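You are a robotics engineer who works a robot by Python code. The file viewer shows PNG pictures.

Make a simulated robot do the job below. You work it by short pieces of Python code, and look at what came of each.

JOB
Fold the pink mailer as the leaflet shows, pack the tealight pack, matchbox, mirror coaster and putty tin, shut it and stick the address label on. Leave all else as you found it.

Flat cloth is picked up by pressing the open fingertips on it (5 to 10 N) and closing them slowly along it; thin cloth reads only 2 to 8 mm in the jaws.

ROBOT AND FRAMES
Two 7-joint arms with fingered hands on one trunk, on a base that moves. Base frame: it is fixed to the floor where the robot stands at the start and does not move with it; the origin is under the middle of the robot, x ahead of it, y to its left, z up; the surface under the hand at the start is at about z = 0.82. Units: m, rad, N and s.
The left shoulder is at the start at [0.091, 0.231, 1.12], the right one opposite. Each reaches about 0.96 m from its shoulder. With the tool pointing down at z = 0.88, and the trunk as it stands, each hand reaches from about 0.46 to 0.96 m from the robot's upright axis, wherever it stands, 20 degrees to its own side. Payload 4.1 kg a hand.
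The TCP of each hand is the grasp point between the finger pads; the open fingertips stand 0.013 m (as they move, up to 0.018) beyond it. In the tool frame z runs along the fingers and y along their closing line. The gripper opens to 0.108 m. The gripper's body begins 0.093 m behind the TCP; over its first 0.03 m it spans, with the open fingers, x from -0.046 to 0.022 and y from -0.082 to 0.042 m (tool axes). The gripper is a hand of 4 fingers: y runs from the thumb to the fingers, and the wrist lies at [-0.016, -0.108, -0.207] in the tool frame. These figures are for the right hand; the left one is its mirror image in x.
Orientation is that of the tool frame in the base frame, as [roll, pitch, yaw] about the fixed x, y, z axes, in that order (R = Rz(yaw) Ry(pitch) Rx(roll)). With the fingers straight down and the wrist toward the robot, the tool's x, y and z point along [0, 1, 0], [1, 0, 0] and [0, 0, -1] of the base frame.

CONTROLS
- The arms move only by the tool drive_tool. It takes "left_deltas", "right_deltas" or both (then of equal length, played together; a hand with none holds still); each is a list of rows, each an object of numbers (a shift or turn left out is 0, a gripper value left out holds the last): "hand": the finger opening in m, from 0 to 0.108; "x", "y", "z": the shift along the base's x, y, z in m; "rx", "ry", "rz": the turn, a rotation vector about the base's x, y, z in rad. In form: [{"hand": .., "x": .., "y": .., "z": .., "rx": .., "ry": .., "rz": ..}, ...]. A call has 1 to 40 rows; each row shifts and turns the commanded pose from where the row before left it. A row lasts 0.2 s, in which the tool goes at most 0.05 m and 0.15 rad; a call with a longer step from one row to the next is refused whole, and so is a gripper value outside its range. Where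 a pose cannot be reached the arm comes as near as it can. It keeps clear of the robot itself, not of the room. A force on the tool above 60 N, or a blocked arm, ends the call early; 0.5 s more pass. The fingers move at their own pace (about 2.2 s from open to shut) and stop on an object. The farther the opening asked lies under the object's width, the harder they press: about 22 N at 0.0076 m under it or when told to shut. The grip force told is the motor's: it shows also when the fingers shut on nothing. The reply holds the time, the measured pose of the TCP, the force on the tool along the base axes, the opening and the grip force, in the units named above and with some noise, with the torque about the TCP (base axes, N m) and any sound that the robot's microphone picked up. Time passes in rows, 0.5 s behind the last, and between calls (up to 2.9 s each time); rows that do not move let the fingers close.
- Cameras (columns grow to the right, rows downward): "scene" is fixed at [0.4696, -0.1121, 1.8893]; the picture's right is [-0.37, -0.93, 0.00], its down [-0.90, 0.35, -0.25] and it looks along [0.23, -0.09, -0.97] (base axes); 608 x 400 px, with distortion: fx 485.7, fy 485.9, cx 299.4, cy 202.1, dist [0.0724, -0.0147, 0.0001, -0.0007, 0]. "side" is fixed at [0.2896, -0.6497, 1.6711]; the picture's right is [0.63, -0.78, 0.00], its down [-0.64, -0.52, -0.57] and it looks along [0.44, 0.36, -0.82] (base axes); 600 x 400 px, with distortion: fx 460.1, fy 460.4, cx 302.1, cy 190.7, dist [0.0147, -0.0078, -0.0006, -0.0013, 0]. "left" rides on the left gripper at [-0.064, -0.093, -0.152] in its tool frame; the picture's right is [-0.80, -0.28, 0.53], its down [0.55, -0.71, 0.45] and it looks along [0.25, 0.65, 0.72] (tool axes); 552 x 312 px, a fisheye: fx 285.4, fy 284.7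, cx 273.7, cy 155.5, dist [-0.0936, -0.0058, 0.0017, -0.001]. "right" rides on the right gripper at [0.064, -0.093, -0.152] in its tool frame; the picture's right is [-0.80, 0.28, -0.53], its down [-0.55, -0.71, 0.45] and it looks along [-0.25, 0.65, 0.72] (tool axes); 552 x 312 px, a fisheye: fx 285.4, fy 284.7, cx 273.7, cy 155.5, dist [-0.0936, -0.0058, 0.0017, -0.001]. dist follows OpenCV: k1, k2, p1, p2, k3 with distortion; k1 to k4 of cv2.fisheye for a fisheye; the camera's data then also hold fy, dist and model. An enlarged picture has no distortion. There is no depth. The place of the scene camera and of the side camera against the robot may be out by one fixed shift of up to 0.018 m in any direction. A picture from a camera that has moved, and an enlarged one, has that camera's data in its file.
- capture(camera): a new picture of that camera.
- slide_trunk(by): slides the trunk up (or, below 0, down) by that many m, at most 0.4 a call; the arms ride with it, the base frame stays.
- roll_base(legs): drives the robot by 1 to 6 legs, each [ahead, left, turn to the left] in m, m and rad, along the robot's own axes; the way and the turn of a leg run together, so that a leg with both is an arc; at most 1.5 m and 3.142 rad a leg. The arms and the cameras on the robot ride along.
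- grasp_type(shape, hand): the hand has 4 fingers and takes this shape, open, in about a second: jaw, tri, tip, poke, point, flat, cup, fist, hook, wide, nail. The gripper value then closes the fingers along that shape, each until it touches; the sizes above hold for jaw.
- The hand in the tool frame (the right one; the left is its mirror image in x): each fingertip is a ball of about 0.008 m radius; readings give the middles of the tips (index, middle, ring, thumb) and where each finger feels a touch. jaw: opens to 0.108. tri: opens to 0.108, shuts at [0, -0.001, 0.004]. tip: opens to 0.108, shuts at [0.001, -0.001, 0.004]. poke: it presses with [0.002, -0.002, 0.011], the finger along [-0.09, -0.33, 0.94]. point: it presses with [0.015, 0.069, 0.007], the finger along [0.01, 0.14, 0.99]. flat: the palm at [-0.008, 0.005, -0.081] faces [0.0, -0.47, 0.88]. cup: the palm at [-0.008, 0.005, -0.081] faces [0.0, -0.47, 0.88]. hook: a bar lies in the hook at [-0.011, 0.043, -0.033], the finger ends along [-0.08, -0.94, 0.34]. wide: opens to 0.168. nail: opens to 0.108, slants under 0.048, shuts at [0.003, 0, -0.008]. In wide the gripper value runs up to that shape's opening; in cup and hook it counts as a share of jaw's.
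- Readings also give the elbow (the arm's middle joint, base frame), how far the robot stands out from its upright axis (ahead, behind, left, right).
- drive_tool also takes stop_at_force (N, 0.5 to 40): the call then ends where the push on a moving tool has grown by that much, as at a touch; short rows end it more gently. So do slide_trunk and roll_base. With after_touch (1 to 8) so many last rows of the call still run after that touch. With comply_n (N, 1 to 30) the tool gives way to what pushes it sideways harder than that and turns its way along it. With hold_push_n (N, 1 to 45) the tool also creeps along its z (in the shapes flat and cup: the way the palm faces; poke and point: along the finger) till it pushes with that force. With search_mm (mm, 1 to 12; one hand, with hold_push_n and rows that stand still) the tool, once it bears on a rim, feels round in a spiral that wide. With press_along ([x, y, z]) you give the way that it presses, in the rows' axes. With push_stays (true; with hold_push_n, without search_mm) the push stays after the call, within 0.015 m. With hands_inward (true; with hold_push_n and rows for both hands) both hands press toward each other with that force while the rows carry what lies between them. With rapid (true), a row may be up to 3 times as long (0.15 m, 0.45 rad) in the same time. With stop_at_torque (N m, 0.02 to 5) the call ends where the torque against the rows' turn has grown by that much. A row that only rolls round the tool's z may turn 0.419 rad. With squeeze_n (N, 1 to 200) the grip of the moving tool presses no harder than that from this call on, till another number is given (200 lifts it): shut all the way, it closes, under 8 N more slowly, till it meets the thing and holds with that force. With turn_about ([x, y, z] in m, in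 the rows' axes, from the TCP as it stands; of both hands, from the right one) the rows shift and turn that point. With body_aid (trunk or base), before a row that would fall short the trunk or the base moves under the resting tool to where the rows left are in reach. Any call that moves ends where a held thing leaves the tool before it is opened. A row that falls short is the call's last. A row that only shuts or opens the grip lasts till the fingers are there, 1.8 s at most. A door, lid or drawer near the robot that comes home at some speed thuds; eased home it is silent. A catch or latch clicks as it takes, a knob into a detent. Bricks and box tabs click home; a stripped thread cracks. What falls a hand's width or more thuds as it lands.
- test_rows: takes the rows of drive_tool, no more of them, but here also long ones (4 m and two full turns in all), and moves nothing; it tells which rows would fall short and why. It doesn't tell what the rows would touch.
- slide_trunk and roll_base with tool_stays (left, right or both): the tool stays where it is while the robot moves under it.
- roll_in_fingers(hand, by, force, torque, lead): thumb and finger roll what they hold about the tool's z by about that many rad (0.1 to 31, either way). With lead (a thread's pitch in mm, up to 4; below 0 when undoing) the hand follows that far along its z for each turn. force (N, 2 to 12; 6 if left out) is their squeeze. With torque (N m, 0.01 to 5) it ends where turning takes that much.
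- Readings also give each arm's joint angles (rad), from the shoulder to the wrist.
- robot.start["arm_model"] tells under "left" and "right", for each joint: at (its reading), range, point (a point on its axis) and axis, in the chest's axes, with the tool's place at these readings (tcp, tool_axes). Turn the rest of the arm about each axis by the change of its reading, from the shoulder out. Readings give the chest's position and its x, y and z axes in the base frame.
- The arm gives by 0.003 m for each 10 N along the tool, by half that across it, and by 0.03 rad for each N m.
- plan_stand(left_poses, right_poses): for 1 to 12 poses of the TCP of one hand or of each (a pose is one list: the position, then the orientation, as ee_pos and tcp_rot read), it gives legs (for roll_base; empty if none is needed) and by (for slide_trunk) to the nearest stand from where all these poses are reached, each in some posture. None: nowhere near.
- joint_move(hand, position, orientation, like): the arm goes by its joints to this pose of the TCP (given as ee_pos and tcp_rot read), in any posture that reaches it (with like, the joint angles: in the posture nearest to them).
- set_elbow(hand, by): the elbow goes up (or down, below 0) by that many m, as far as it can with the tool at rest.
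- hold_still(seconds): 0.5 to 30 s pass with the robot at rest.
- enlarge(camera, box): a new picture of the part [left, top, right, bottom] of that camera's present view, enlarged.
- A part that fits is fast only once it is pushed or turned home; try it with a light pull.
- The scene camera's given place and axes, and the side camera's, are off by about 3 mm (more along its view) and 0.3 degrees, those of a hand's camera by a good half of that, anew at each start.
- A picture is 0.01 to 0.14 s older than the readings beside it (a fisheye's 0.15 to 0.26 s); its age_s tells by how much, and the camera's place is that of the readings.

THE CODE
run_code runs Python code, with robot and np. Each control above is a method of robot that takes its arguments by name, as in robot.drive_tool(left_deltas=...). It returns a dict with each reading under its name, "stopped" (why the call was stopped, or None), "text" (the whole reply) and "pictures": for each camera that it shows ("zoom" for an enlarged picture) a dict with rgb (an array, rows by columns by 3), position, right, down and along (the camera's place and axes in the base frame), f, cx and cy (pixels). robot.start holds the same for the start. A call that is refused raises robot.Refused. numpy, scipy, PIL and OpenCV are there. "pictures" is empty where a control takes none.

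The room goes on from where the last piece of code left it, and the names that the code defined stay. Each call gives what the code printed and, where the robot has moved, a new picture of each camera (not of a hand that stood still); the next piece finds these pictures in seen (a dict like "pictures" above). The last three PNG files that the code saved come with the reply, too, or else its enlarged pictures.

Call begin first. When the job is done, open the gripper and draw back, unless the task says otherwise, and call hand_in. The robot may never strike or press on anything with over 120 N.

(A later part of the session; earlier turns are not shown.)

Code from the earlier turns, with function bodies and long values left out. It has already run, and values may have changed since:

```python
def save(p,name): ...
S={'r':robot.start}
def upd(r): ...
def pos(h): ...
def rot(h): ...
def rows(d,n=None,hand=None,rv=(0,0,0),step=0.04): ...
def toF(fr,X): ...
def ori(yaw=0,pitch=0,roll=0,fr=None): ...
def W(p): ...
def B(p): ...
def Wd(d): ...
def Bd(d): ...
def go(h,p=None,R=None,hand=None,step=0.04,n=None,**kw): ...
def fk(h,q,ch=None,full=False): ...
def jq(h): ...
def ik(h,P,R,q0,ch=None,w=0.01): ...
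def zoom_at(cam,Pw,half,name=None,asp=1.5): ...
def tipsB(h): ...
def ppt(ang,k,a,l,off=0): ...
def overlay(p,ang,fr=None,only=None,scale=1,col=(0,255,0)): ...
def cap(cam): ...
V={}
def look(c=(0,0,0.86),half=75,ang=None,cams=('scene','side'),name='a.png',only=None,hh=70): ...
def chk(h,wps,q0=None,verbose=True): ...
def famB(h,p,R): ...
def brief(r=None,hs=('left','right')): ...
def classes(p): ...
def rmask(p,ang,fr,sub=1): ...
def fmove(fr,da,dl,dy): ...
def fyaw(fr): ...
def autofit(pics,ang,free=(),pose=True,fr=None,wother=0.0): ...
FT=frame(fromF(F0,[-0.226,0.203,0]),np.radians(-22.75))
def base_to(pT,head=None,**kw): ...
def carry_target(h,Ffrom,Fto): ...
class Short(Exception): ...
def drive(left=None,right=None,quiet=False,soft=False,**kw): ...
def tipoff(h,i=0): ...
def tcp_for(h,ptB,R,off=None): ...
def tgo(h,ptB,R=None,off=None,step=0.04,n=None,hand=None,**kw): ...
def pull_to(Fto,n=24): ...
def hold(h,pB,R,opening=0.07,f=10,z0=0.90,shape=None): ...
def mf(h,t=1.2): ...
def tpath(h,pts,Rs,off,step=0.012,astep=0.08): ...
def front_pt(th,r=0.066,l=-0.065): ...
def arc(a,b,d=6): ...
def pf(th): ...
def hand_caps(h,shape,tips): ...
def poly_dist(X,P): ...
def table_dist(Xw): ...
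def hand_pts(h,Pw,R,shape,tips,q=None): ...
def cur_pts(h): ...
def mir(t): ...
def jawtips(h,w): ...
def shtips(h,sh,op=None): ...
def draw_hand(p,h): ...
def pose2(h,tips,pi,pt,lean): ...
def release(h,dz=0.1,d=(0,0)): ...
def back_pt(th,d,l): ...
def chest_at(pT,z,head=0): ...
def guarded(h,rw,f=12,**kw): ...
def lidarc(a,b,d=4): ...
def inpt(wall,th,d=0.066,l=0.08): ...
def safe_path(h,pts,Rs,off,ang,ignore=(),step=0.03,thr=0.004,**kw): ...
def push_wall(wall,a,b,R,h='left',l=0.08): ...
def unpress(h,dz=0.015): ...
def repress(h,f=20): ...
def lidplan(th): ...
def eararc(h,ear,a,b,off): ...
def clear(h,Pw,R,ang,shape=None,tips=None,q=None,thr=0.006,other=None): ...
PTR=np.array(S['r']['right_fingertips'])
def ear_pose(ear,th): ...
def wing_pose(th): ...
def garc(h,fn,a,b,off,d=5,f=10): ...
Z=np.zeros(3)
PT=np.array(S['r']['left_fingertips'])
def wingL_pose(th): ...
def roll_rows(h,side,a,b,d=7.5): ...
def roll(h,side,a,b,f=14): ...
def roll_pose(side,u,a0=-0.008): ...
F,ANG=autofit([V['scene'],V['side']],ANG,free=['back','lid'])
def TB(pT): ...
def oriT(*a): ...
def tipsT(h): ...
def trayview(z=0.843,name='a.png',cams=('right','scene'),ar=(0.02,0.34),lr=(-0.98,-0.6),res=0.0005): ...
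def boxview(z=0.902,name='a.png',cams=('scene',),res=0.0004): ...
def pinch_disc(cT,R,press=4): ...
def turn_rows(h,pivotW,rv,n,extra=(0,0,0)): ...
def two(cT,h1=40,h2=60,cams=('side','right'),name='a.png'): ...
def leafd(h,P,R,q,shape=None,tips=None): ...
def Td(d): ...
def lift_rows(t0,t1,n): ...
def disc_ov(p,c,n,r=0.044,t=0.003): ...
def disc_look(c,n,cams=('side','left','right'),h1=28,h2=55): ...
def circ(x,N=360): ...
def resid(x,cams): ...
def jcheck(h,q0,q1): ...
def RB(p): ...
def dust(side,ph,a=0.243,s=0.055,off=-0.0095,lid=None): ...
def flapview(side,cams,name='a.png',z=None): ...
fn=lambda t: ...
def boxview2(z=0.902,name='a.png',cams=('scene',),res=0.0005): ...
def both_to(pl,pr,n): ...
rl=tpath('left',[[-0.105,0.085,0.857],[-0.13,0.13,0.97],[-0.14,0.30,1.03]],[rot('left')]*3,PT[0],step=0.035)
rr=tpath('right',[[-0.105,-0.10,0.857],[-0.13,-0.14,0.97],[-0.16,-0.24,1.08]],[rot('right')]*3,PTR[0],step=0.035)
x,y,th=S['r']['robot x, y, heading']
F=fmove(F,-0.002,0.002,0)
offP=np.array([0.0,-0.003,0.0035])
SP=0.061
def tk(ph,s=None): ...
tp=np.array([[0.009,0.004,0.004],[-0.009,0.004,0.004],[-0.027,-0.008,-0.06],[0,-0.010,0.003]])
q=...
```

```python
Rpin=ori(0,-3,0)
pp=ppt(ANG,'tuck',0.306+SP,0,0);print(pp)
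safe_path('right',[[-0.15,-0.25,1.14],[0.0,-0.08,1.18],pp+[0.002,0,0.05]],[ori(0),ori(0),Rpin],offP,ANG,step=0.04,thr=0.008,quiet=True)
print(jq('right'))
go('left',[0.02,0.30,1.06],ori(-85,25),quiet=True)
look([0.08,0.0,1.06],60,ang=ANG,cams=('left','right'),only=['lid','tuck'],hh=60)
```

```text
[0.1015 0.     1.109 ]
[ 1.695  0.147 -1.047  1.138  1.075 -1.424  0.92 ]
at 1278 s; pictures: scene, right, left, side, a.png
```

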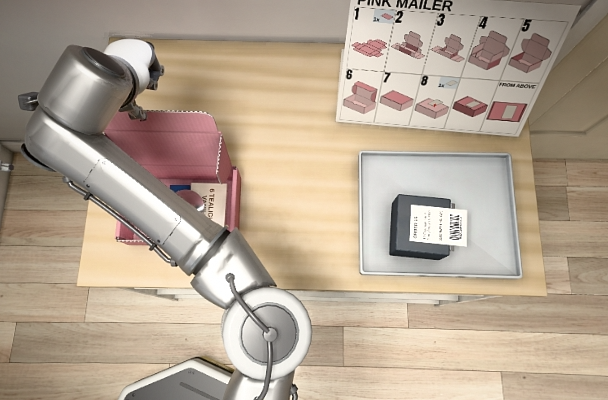

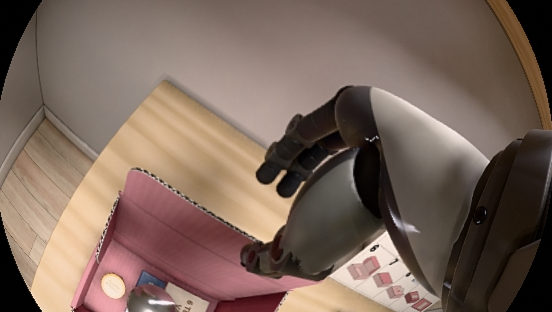

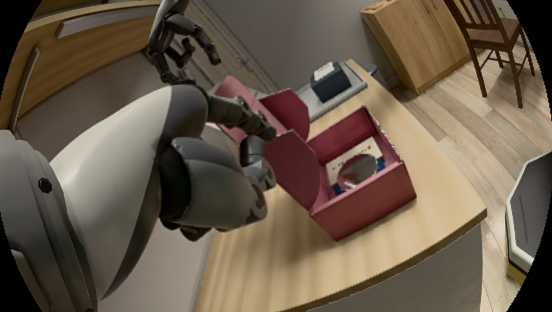

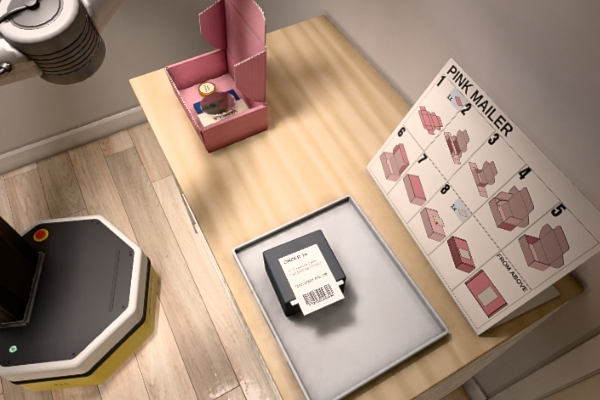

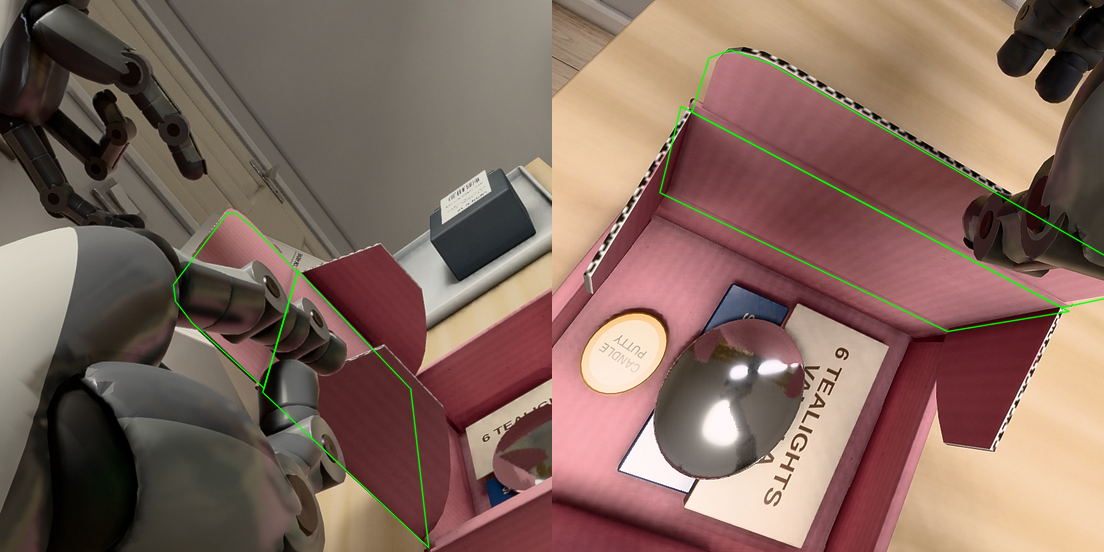

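```python
go('left',[0.15,0.30,1.06],ori(-92,28),quiet=True)
tgo('right',pp+[0.001,0,0.0],Rpin,offP,step=0.006,stop_at_force=3,quiet=True)
r=drive(right=[{'hand':0.0}]+[{'x':0.}]*4,squeeze_n=22)
r=drive(right=rows(Wd([0,0,-0.002]),n=4)+[{'x':0.}]*3)
print(tipsB('right'))
look([0.06,0.0,1.03],60,ang=ANG,cams=('left','right'),only=['lid','tuck','ridL','front'],hh=70)
```

```text
right B [ 0.1038 -0.002   1.1135] F [-0.9 -0.  -0.1] [-0.  -0.1 -0. ] w 0.0 gf 21.9 tri elb [-0.26 -0.24  1.25]  [[0.0096, 0.0009, 0.0046], [-0.0063, 0.0015, 0.0041], -, [0.0012, -0.0018, 0.0033]]
   right B [ 0.1038 -0.0023  1.1133] F [ 0.1 -1.3  3.7] [ 0.4 -0.9  3.8] w 0.0 gf 22.1 tri elb [-0.25 -0.23  1.25]  [[0.009, 0.0017, 0.0043], [-0.0095, 0.001, 0.0043], -, [0.0008, -0.0025, 0.0031]]
[[ 0.11    0.0068  1.1093]
 [ 0.1095 -0.0124  1.1091]
 [ 0.1033 -0.0305  1.185 ]
 [ 0.0965 -0.001   1.1102]]
at 1287 s; pictures: scene, right, left, side, a.png
```

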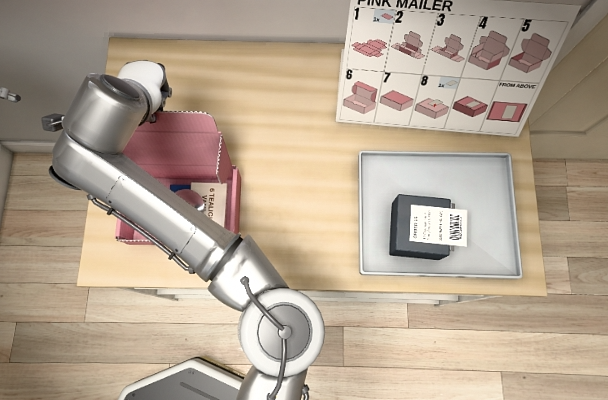

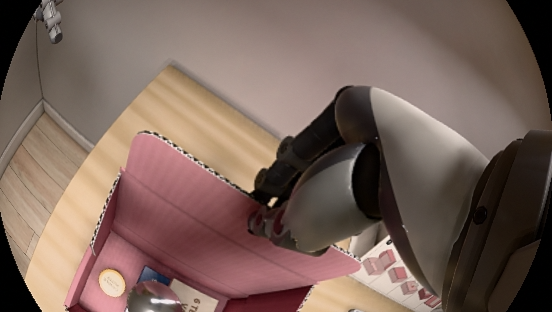

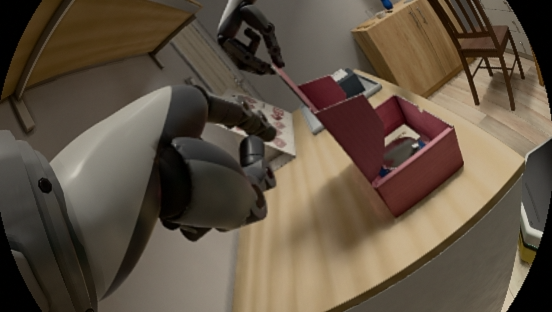

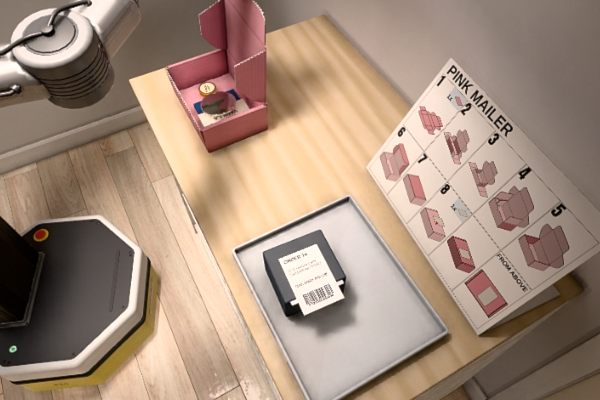

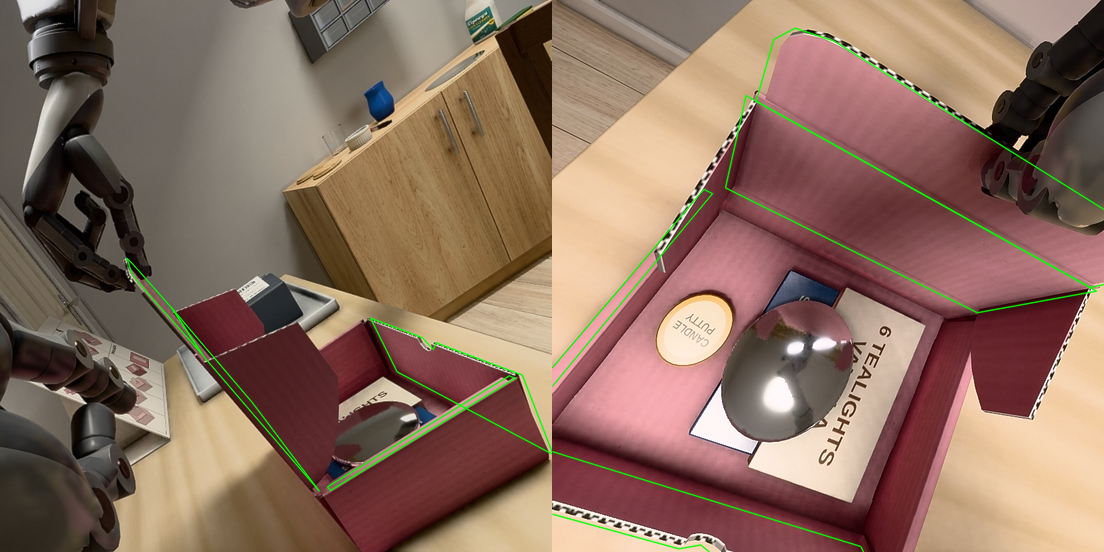

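```python
offP=np.array([0,-0.0005,0.0037])
def tkpath(phs,comp=0.002):
    P=[];Rs=[]
    for ph in phs:
        p,R,A_=tk(ph);h0=np.array([0.0821,0,0.899]);u=(p-h0)/np.linalg.norm(p-h0);P.append(p-u*comp);Rs.append(R)
    return P,Rs
P,Rs=tkpath([0]);mid=(P[0]+pp)/2+[0,0,0.0]
guarded('right',tpath('right',[mid,P[0]],[Rpin,Rs[0]],offP,step=0.006),f=12);print(mf('right',0.6))
P,Rs=tkpath([5,10,15,20,25,30,35])
guarded('right',tpath('right',P,Rs,offP,step=0.004,astep=0.06),f=14);print(mf('right',0.6));brief(hs=['right'])
look([0.06,0.0,1.03],60,ang=tk(35)[2],cams=('left','right'),only=['lid','tuck','ridL','front'],hh=70)
```

```text
[-0.19 -1.57  5.42]
[-2.45 -3.67 13.34]
   right B [ 0.0366 -0.0011  1.1033] F [-2.  -3.  13.6] [-2.4 -3.7 13.3] w 0.0 gf 22.5 tri elb [-0.29 -0.33  1.15]  [[0.0121, 0.0036, 0.0027], [-0.0084, 0.0026, 0.0032], -, [0.0022, 0.0004, 0.0028]]
at 1293 s; pictures: scene, right, side, a.png
```

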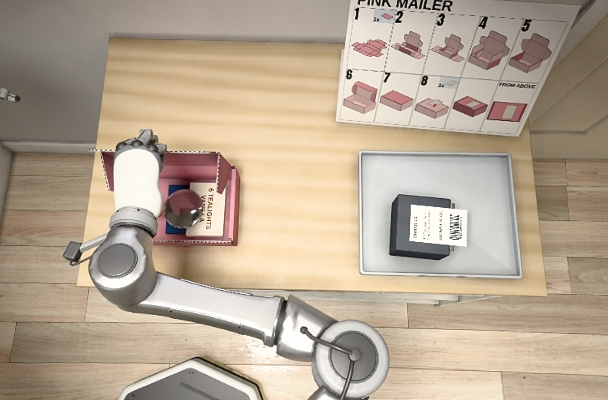

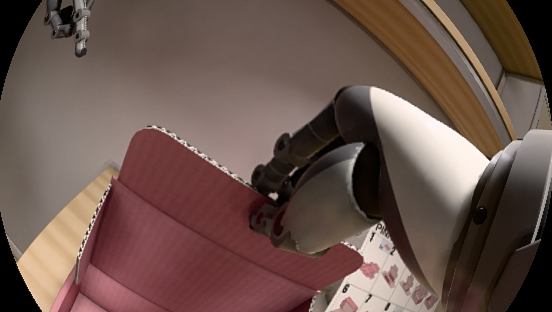

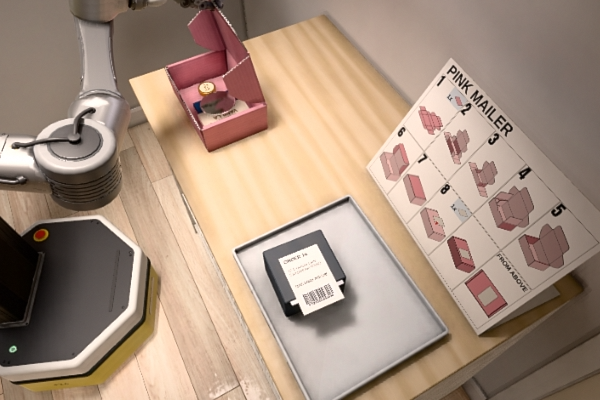

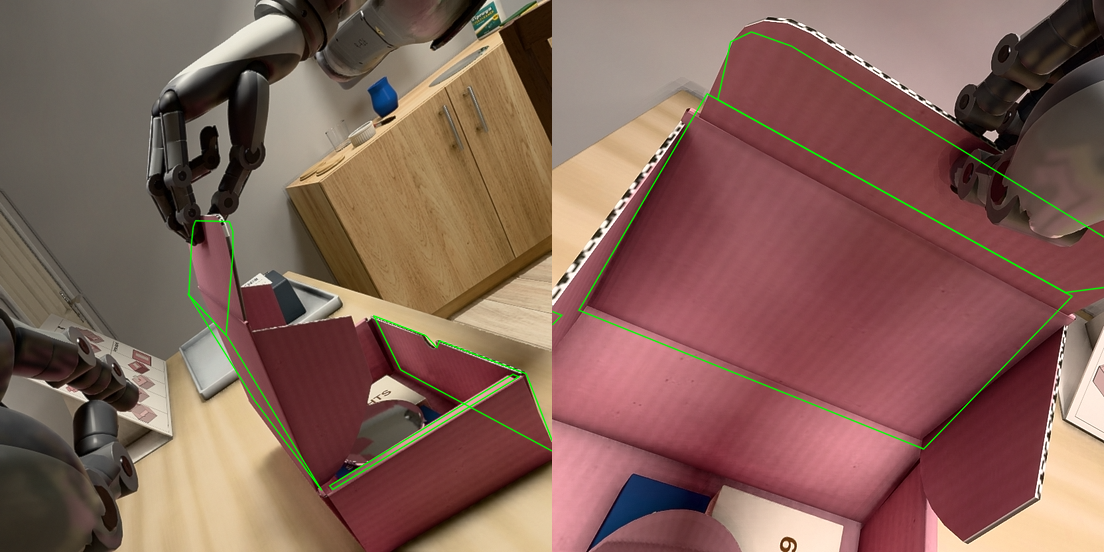

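```python
P,Rs=tkpath([40,45,50,55,60])
guarded('right',tpath('right',P,Rs,offP,step=0.004,astep=0.06),f=14);print(mf('right',0.6));brief(hs=['right'])
look([0.06,0.0,1.03],60,ang=tk(60)[2],cams=('left','right'),only=['lid','tuck','ridL','front'],hh=70)
```

```text
[-1.6  -2.53  7.63]
   right B [0.027  0.0005 1.0765] F [-1.6 -2.3  7.2] [-1.6 -2.5  7.6] w 0.0 gf 21.6 tri elb [-0.31 -0.33  1.1 ]  [[0.0102, 0.0035, 0.0064], [-0.0063, 0.0035, 0.0061], -, [0.0023, 0.0004, 0.0016]]
at 1296 s; pictures: scene, right, side, a.png
```

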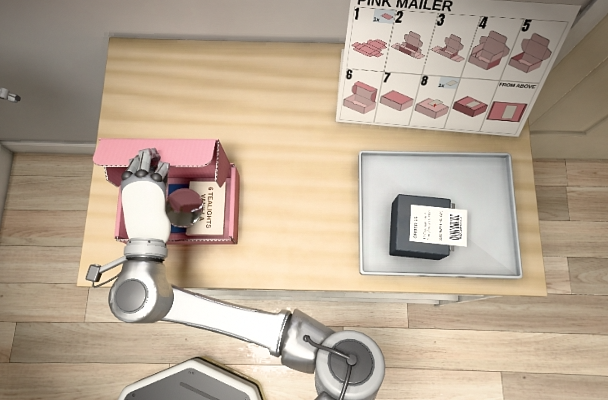

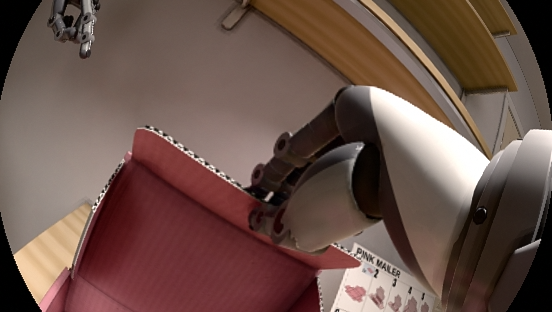

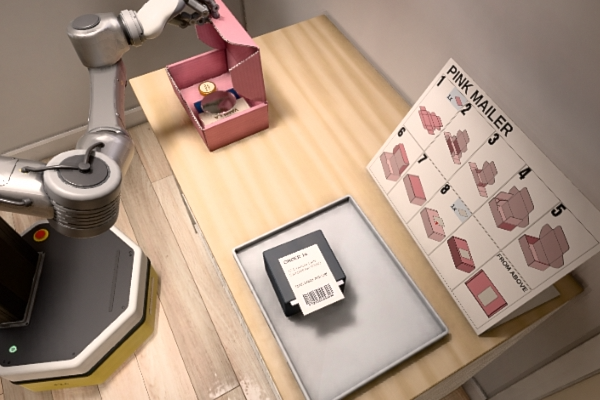

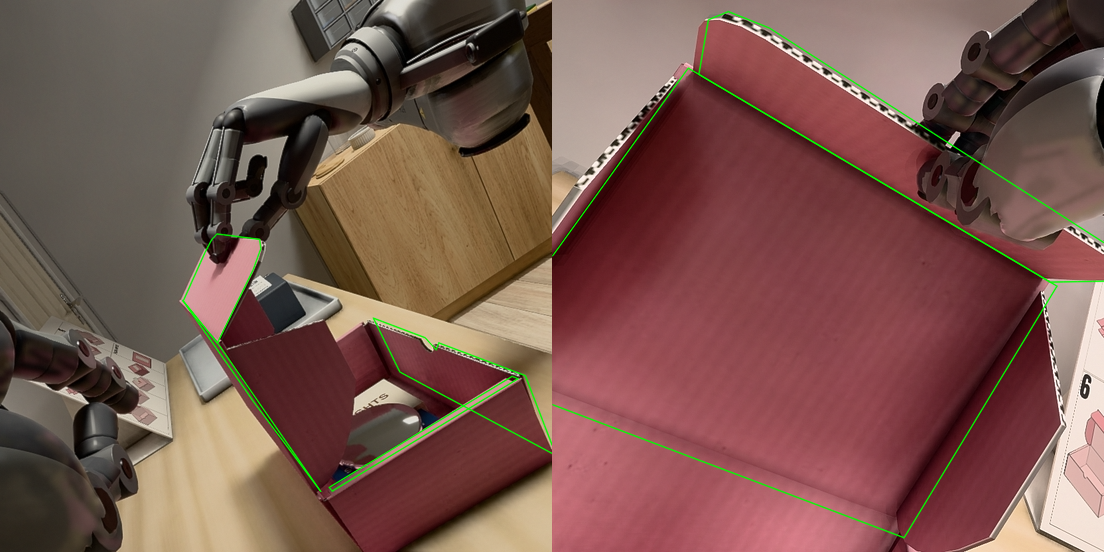

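```python
P,Rs=tkpath([65,70,75,80,85,90],comp=0.001)
guarded('right',tpath('right',P,Rs,offP,step=0.004,astep=0.06),f=12);print(mf('right',0.6));brief(hs=['right'])
look([0.06,0.0,1.03],60,ang=tk(90)[2],cams=('left','scene'),only=['lid','tuck','ridL','front'],hh=70,name='b.png')
for ph in (80,70,60):
    P,Rs=tkpath([ph+5,ph],comp=0.0)
    guarded('right',tpath('right',P,Rs,offP,step=0.004,astep=0.06),f=12);print(ph,mf('right',0.6))
look([0.06,0.0,1.03],60,ang=tk(60)[2],cams=('left','right'),only=['lid','tuck','ridL','front'],hh=70)
```

```text
[-0.83 -0.66  6.22]
   right B [0.0271 0.0018 1.0519] F [-0.3  0.6  5.4] [-0.8 -0.7  6.2] w 0.0 gf 21.6 tri elb [-0.32 -0.32  1.06]  [[0.0086, 0.005, 0.0063], [-0.0145, 0.0054, 0.0068], -, [0.002, 0.0001, 0.001]]
80 [-0.17  1.8   3.63]
70 [-0.28  1.5   2.57]
60 [0.54 1.05 0.72]
at 1305 s; pictures: scene, right, side, b.png, a.png
```

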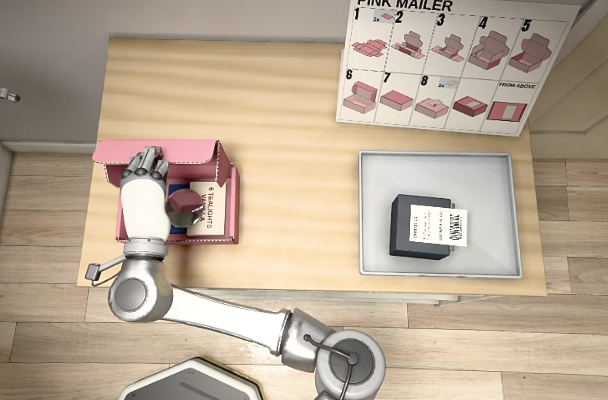

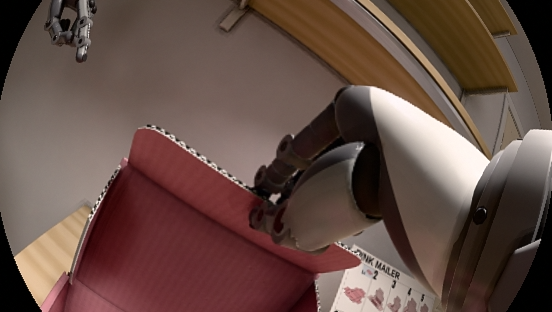

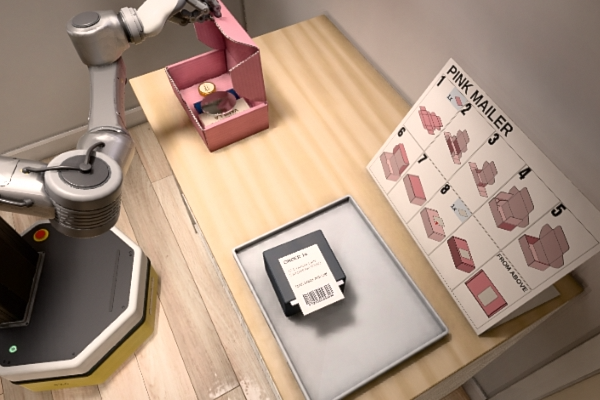

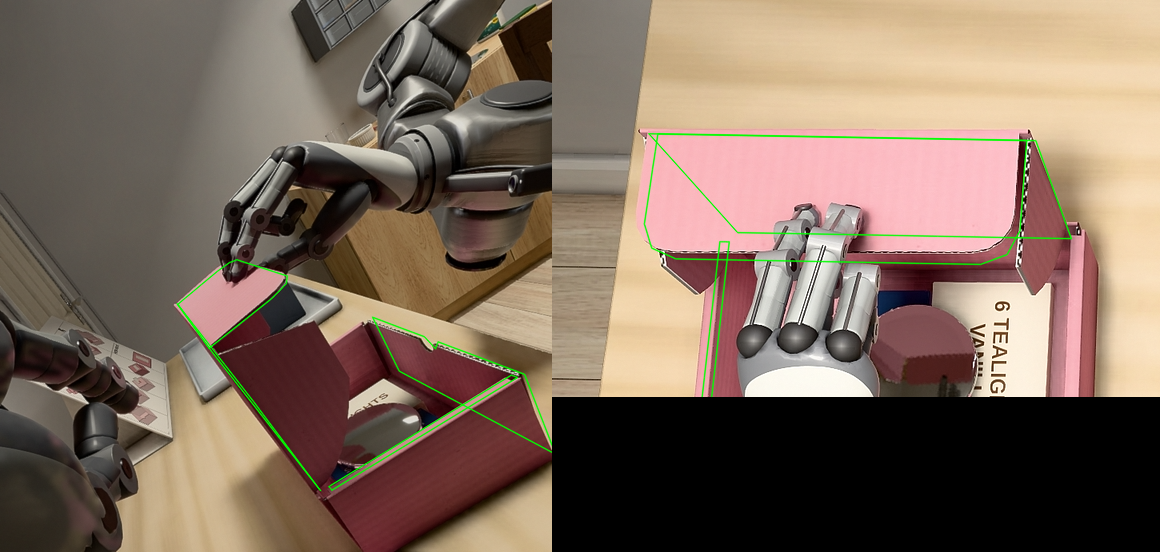

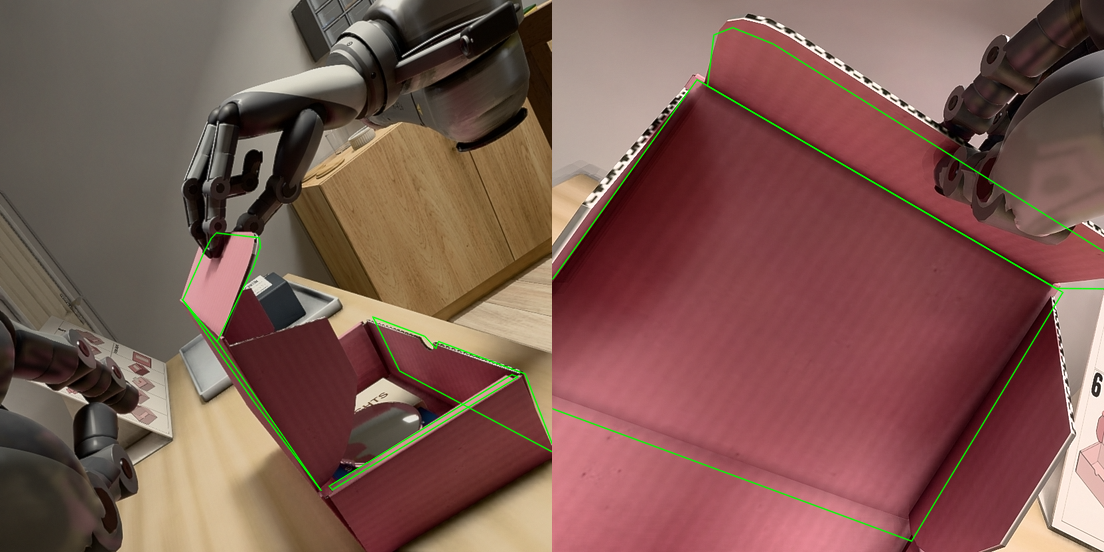

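```python
P,Rs=tkpath([55],comp=0.0);guarded('right',tpath('right',P,Rs,offP,step=0.004,astep=0.06),f=12)
drive(right=[{'hand':0.04}]+[{'x':0.}]*2,quiet=True,soft=True)
drive(right=rows(rot('right').apply([0,0,-0.045]),n=3),quiet=True)
ANG['tuck']=52;ANG['lid']=0
safe_path('right',[[-0.03,0.0,1.16]],[ori(0,10)],Z,ANG,step=0.03,quiet=True)
look([0.04,0.0,0.99],70,ang=ANG,cams=('left','right'),only=['lid','tuck','ridL','front','duL','duR'],hh=75)
for yw,pi,ro in [(-100,25,-8),(-100,35,-8),(-95,25,-12),(-105,30,0)]:
    R=ori(yw,pi,ro);P=tcp_for('left',[0.0915,0.0,0.872],R,PT[0]);q,e,m=ik('left',P,R,jq('left'),w=0.05)
    print(yw,pi,ro,q.round(2),round(e,4),round(m,2),B(fk('left',q,full=True)[2][3]).round(2),clear('left',P,R,ANG,q=q,thr=0.02))
```

```text
-100 25 -8 [ 0.74  0.69 -0.36  1.07  1.88 -1.37 -1.19] 0.0005 0.64 [-0.14  0.36  1.03] {'f0/back': -1, 'f0/lid': 5, 'palm/lid': 14, 'thumb0/back': 11, 'thumb0/lid': 14, 'thumb0/beL': 19, 'thumb0/duL': 18, 'thumb/back': 11, 'thumb/lid': 16}
-100 35 -8 [ 0.7   0.61 -0.2   0.95  1.9  -1.43 -1.32] 0.0006 0.58 [-0.15  0.34  1.  ] {'f0/back': -1, 'f0/lid': 6, 'palm/back': 19, 'palm/lid': 14, 'palm/duL': 19, 'thumb0/back': 9, 'thumb0/beL': 17, 'thumb0/outL': 19, 'thumb/back': 11, 'thumb/lid': 20}
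-95 25 -12 [ 0.68  0.69 -0.33  1.15  1.85 -1.32 -1.06] 0.0004 0.69 [-0.15  0.37  1.01] {'f0/back': -1, 'f0/lid': 6, 'palm/lid': 11, 'palm/duL': 18, 'thumb0/back': 3, 'thumb0/lid': 8, 'thumb0/beL': 11, 'thumb0/outL': 15, 'thumb0/ridL': 18, 'thumb0/inL': 16, 'thumb0/duL': 10, 'thumb/back': 9, 'thumb/lid': 14}
-105 30 0 [ 0.76  0.64 -0.3   0.96  1.9  -1.43 -1.43] 0.0006 0.58 [-0.14  0.34  1.02] {'f0/back': -1, 'f0/lid': 4, 'palm/lid': 14, 'thumb0/back': 17, 'thumb/back': 14, 'thumb/lid': 19}
at 1311 s; pictures: scene, right, side, a.png
```

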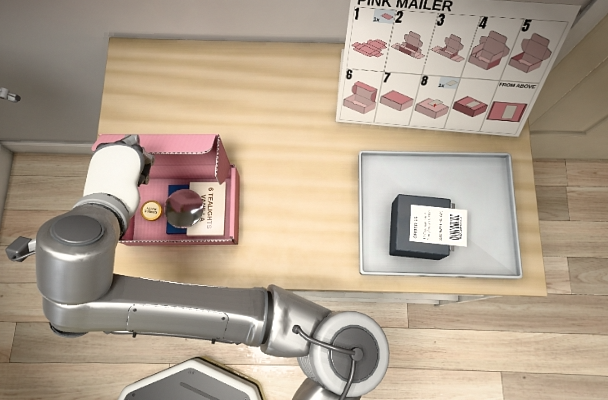

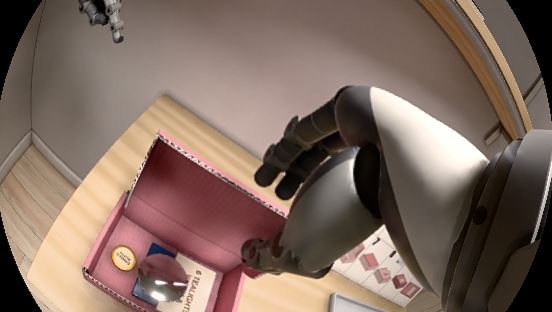

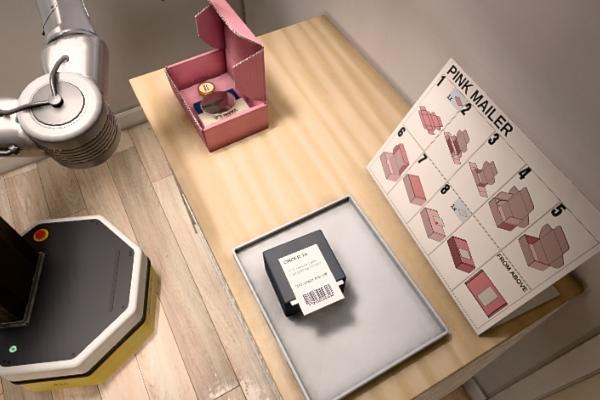

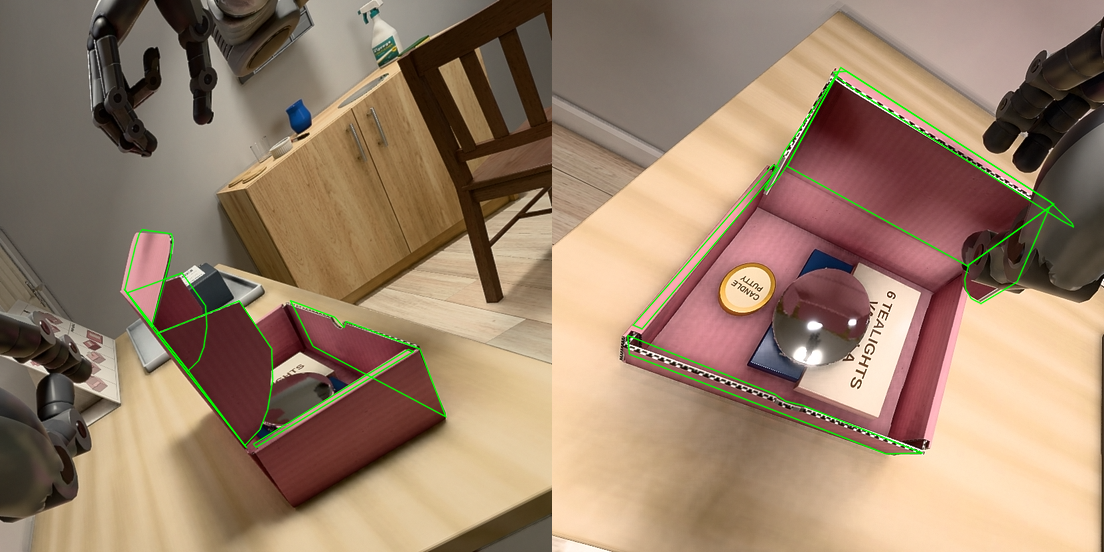

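```python
F=fmove(F,0.0,0.001,0)
upd(robot.grasp_type(shape='jaw',hand='right'));drive(right=[{'hand':0.08}]+[{'x':0.}]*2,quiet=True)
TJ=np.array(S['r']['right_fingertips']);print(TJ)
ST=0.054
def cg_pose(lid,ph,s=None,L0=0.0,minp=-8,gap=0.0):
    A_={**ANG,'lid':lid,'tuck':ph}
    T_=ppt(A_,'tuck',0.306+(s or ST),L0,-0.0085)
    o=ppt(A_,'lid',0.2,0,0);n=ppt(A_,'lid',0.2,0,-1)-o
    best=None
    for pit in np.arange(60,-70,-0.25):
        R=ori(0,pit,0);X=T_+np.array([Bd(R.apply(t-TJ[3])) for t in TJ[:3]])
        if ((X-o)@n).min()<=0.0095+gap: best=pit;break
    pit=max(best if best is not None else -70,minp)
    return T_,ori(0,pit,0),A_,pit,best
CP=[(0,52),(8,56),(20,62),(33,72),(42,82),(50,91),(56,98),(60,101),(66,101),(71,99)]
q=jq('right')
oth=hand_pts('left',tcp_for('left',[0.0915,0.0,0.872],ori(-102,27,-5),PT[0]),ori(-102,27,-5),'point',PT,None)
for lid,ph in CP:
    T_,R,A_,pit,best=cg_pose(lid,ph);P=tcp_for('right',T_,R,TJ[3]);q,e,m=ik('right',P,R,q,w=0.05)
    print(lid,ph,T_.round(3),pit,best,q.round(2),round(e,4),round(m,2),clear('right',P,R,A_,q=q,other=oth,thr=0.006),ppt(A_,'tuck',0.38,0,-0.0015).round(3))
```

```text
[[ 0.0087  0.0473  0.0046]
 [-0.01    0.0483  0.0036]
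 [-0.028   0.0493  0.    ]
 [-0.0042 -0.0471  0.0034]]
0 52 [0.055 0.    1.091] 60.0 60.0 [ 1.05  0.2  -1.13  1.64 -0.58 -1.1   1.45] 0.0002 0.6 {'thumb/tuck': -5} [0.035 0.    1.098]
8 56 [0.026 0.    1.082] -8 -52.75 [ 1.78  0.26 -1.44  1.32  1.34 -1.18  1.12] 0.0002 0.66 {'thumb/tuck': -2} [0.005 0.    1.086]
20 62 [-0.013  0.     1.061] -8 -38.0 [ 1.75  0.33 -1.48  1.53  1.27 -1.18  1.27] 0.0002 0.73 {'thumb/tuck': -3} [-0.034  0.     1.058]
33 72 [-0.048  0.     1.026] -8 -21.25 [ 1.7   0.37 -1.51  1.69  1.18 -1.19  1.4 ] 0.0002 0.77 {'thumb/tuck': -2} [-0.066  0.     1.015]
42 82 [-0.063  0.     0.995] -8 -9.5 [ 1.64  0.37 -1.53  1.74  1.09 -1.2   1.45] 0.0002 0.77 {'f0/lid': 0, 'f1/lid': 2, 'f2/lid': 5, 'thumb/tuck': -3} [-0.077  0.     0.979]
50 91 [-0.07   0.     0.967] 0.0 0.0 [ 1.53  0.38 -1.53  1.84  0.81 -1.25  1.57] 0.0003 0.67 {'f0/lid': -2, 'f1/lid': 0, 'f2/lid': 3, 'thumb/tuck': -3} [-0.078  0.     0.947]
56 98 [-0.071  0.     0.946] 6.5 6.5 [ 1.42  0.37 -1.52  1.88  0.58 -1.3   1.6 ] 0.0004 0.63 {'f0/lid': -2, 'f1/lid': 0, 'f2/lid': 3, 'thumb/tuck': -2} [-0.075  0.     0.925]
60 101 [-0.072  0.     0.934] 10.5 10.5 [ 1.33  0.36 -1.5   1.89  0.44 -1.34  1.59] 0.0004 0.62 {'f0/lid': -2, 'f1/lid': 0, 'f2/lid': 3, 'thumb/tuck': -3} [-0.073  0.     0.913]
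66 101 [-0.075  0.     0.917] 16.5 16.5 [ 1.15  0.33 -1.43  1.9   0.21 -1.4   1.51] 0.0005 0.61 {'f0/lid': -2, 'f1/lid': 0, 'f2/lid': 3, 'thumb/tuck': -2} [-0.073  0.     0.896]
71 99 [-0.077  0.     0.904] 21.5 21.5 [ 0.94  0.26 -1.3   1.88 -0.03 -1.41  1.33] 0.0005 0.6 {'f0/lid': -2, 'f1/lid': 0, 'f2/lid': 3, 'thumb/front': 1, 'thumb/tuck': -2} [-0.075  0.     0.883]
at 1314 s; pictures: scene, right, side
```

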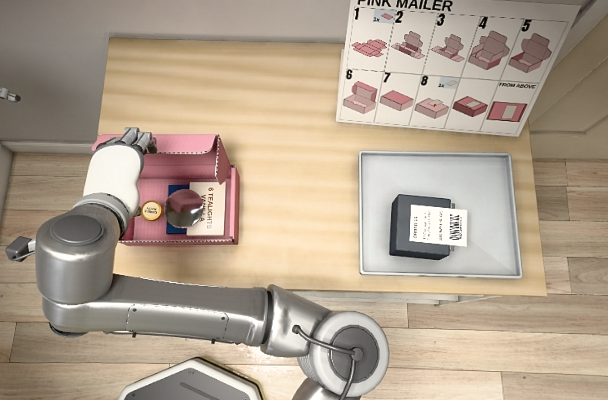

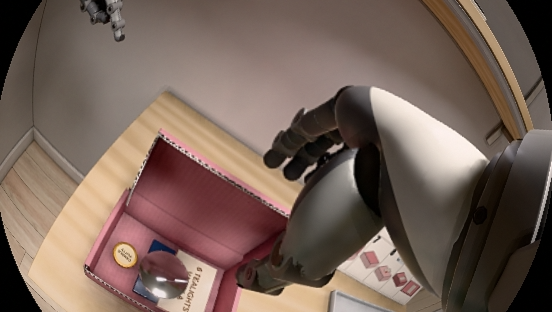

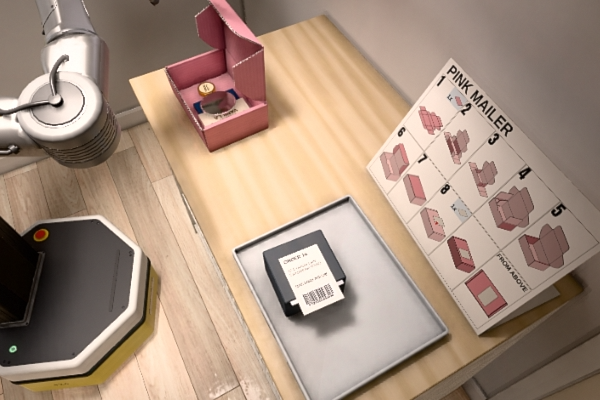

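```python
def cg_pose(lid,ph,s=None,L0=0.0,minp=-8,gap=0.0):
    A_={**ANG,'lid':lid,'tuck':ph}
    T_=ppt(A_,'tuck',0.306+(s or ST),L0,-0.0085)
    o=ppt(A_,'lid',0.2,0,0);n=ppt(A_,'lid',0.2,0,-1)-o
    best=None
    for pit in np.arange(40,-70,-0.25):
        R=ori(0,pit,0);X=T_+np.array([Bd(R.apply(t-TJ[3])) for t in TJ[:3]])
        if ((X-o)@n).min()<=0.0095+gap: best=pit;break
    pit=max(best if best is not None else -70,minp)
    return T_,ori(0,pit,0),A_,pit,best
Rb=ori(-102,27,-5)
safe_path('left',[[0.135,0.16,0.96],[0.115,0.0,0.90],[0.103,0.0,0.872]],[Rb]*3,PT[0],ANG,step=0.03,quiet=True)
tgo('left',[0.0925,0.0,0.872],Rb,PT[0],step=0.002);print(tipsB('left')[0])
T_,R,A_,pit,best=cg_pose(0,52);print(T_,pit)
safe_path('right',[T_+[0.0,0,0.05],T_+[0.007,0,0.008]],[R,R],TJ[3],ANG,step=0.02,thr=0.002,quiet=True)
look([0.02,0.0,0.98],70,ang=ANG,cams=('left','right'),only=['lid','tuck','ridL','front','duL','duR'],hh=95)
```

```text
left B [0.1168 0.0549 0.8402] F [ 0.3 -0.8  0.2]  w 0.0 gf 0.1 point elb [-0.12  0.37  1.08]  [[-0.0222, 0.0705, 0.0009], -, -, -]
[ 0.0918 -0.0016  0.8722]
[0.0548 0.     1.0905] -8
at 1322 s; pictures: scene, right, left, side, a.png
```

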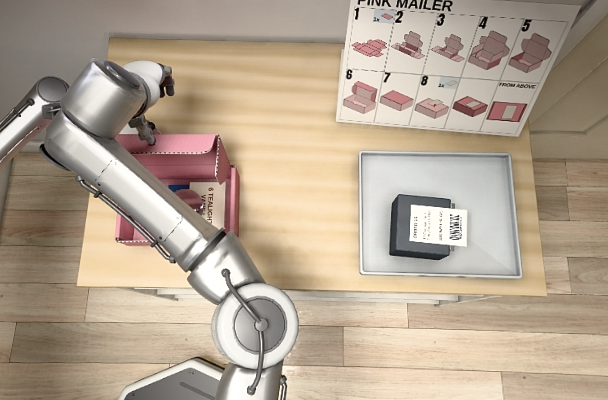

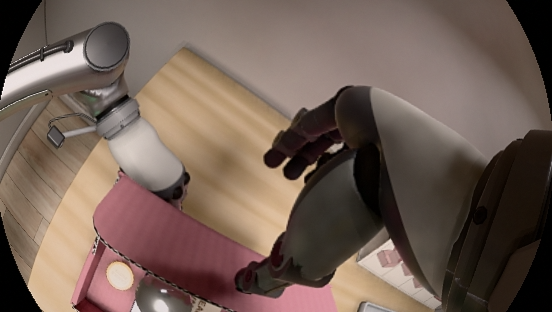

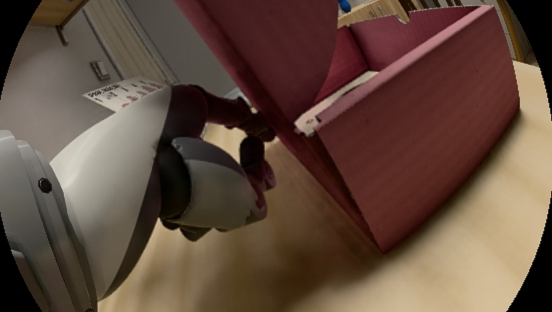

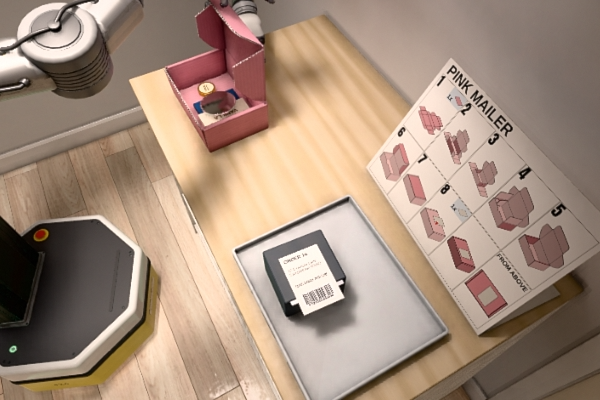

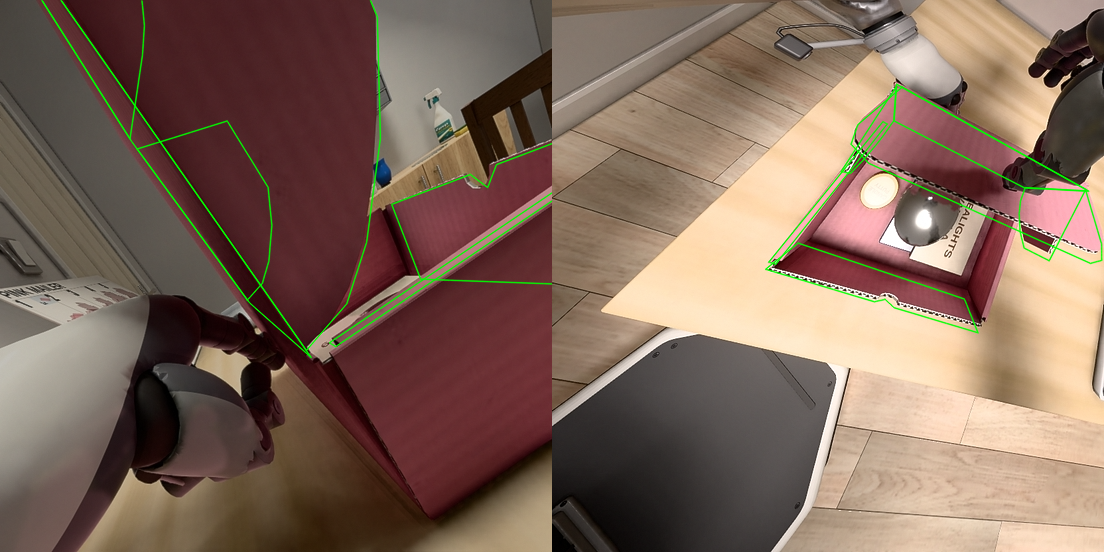

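```python
def cg_run(pts,f=10,**kw):
    P=[];Rs=[]
    for (l0,p0),(l1,p1) in zip(pts[:-1],pts[1:]):
        n=max(1,int(np.ceil(abs(l1-l0)/3)))
        for t in np.linspace(0,1,n+1)[1:]:
            T_,R,A_,pit,best=cg_pose(l0+(l1-l0)*t,p0+(p1-p0)*t,**kw);P.append(T_);Rs.append(R)
    guarded('right',tpath('right',P,Rs,TJ[3],step=0.005,astep=0.06),f=f)
    upd(robot.hold_still(seconds=0.6));brief();print('thumb',tipsB('right')[3],'want',P[-1],'stop',tipsB('left')[0])
    return A_
def cg_look(A_,name='a.png'):
    ims=[]
    V['left']=zoom_at('left',W([-0.02,0.05,0.95]),95);ims.append(overlay(V['left'],A_,only=['lid','tuck','ridL','front','duL']))
    V['side']=zoom_at('side',W([0,0,0.93]),55,asp=1.1);ims.append(overlay(V['side'],A_,only=['lid','tuck','ridR','front','duR']))
    V['right']=zoom_at('right',W([-0.05,0.03,0.93]),80);ims.append(overlay(V['right'],A_,only=['lid','tuck','ridL','front']))
    H_=max(i.shape[0] for i in ims);save(np.hstack([np.vstack([i,np.zeros((H_-i.shape[0],i.shape[1],3),np.uint8)]) for i in ims]),name)
T_,R,A_,pit,best=cg_pose(0,52);guarded('right',tpath('right',[T_],[R],TJ[3],step=0.004),f=6)
A_=cg_run([(0,52),(8,56),(20,62)]);cg_look(A_,'b.png')
A_=cg_run([(20,62),(33,72)]);cg_look(A_)
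```

```text
left B [0.117  0.0549 0.8405] F [-0.5 -1.  -0.1] [ 0.4 -0.3 -0.1] w 0.0 gf 0.1 point elb [-0.12  0.37  1.08] 
   right B [0.0329 0.0032 1.0599] F [0.2 0.2 1.6] [ 0.6 -0.2  1.3] w 0.0824 gf 0.0 jaw elb [-0.27 -0.27  1.19]  [-, -, -, [-0.0022, -0.0547, 0.0117]]
thumb [-0.0147 -0.0016  1.0637] want [-0.0132  0.      1.061 ] stop [ 0.0927 -0.0021  0.8727]
   left B [0.1161 0.0553 0.8393] F [ 0.5  0.2 -0.7] [-0.   0.1 -0.1] w 0.0 gf 0.1 point elb [-0.12  0.37  1.08] 
   right B [0.0001 0.0038 1.0224] F [ 0.4 -0.1  1.5] [0.1 0.2 2.4] w 0.0828 gf 0.1 jaw elb [-0.27 -0.29  1.16]  [-, -, -, [-0.0054, -0.0461, 0.0093]]
thumb [-0.0476 -0.001   1.0259] want [-0.0475  0.      1.0259] stop [ 0.0918 -0.0016  0.8715]
at 1331 s; pictures: scene, right, side, b.png, a.png
```

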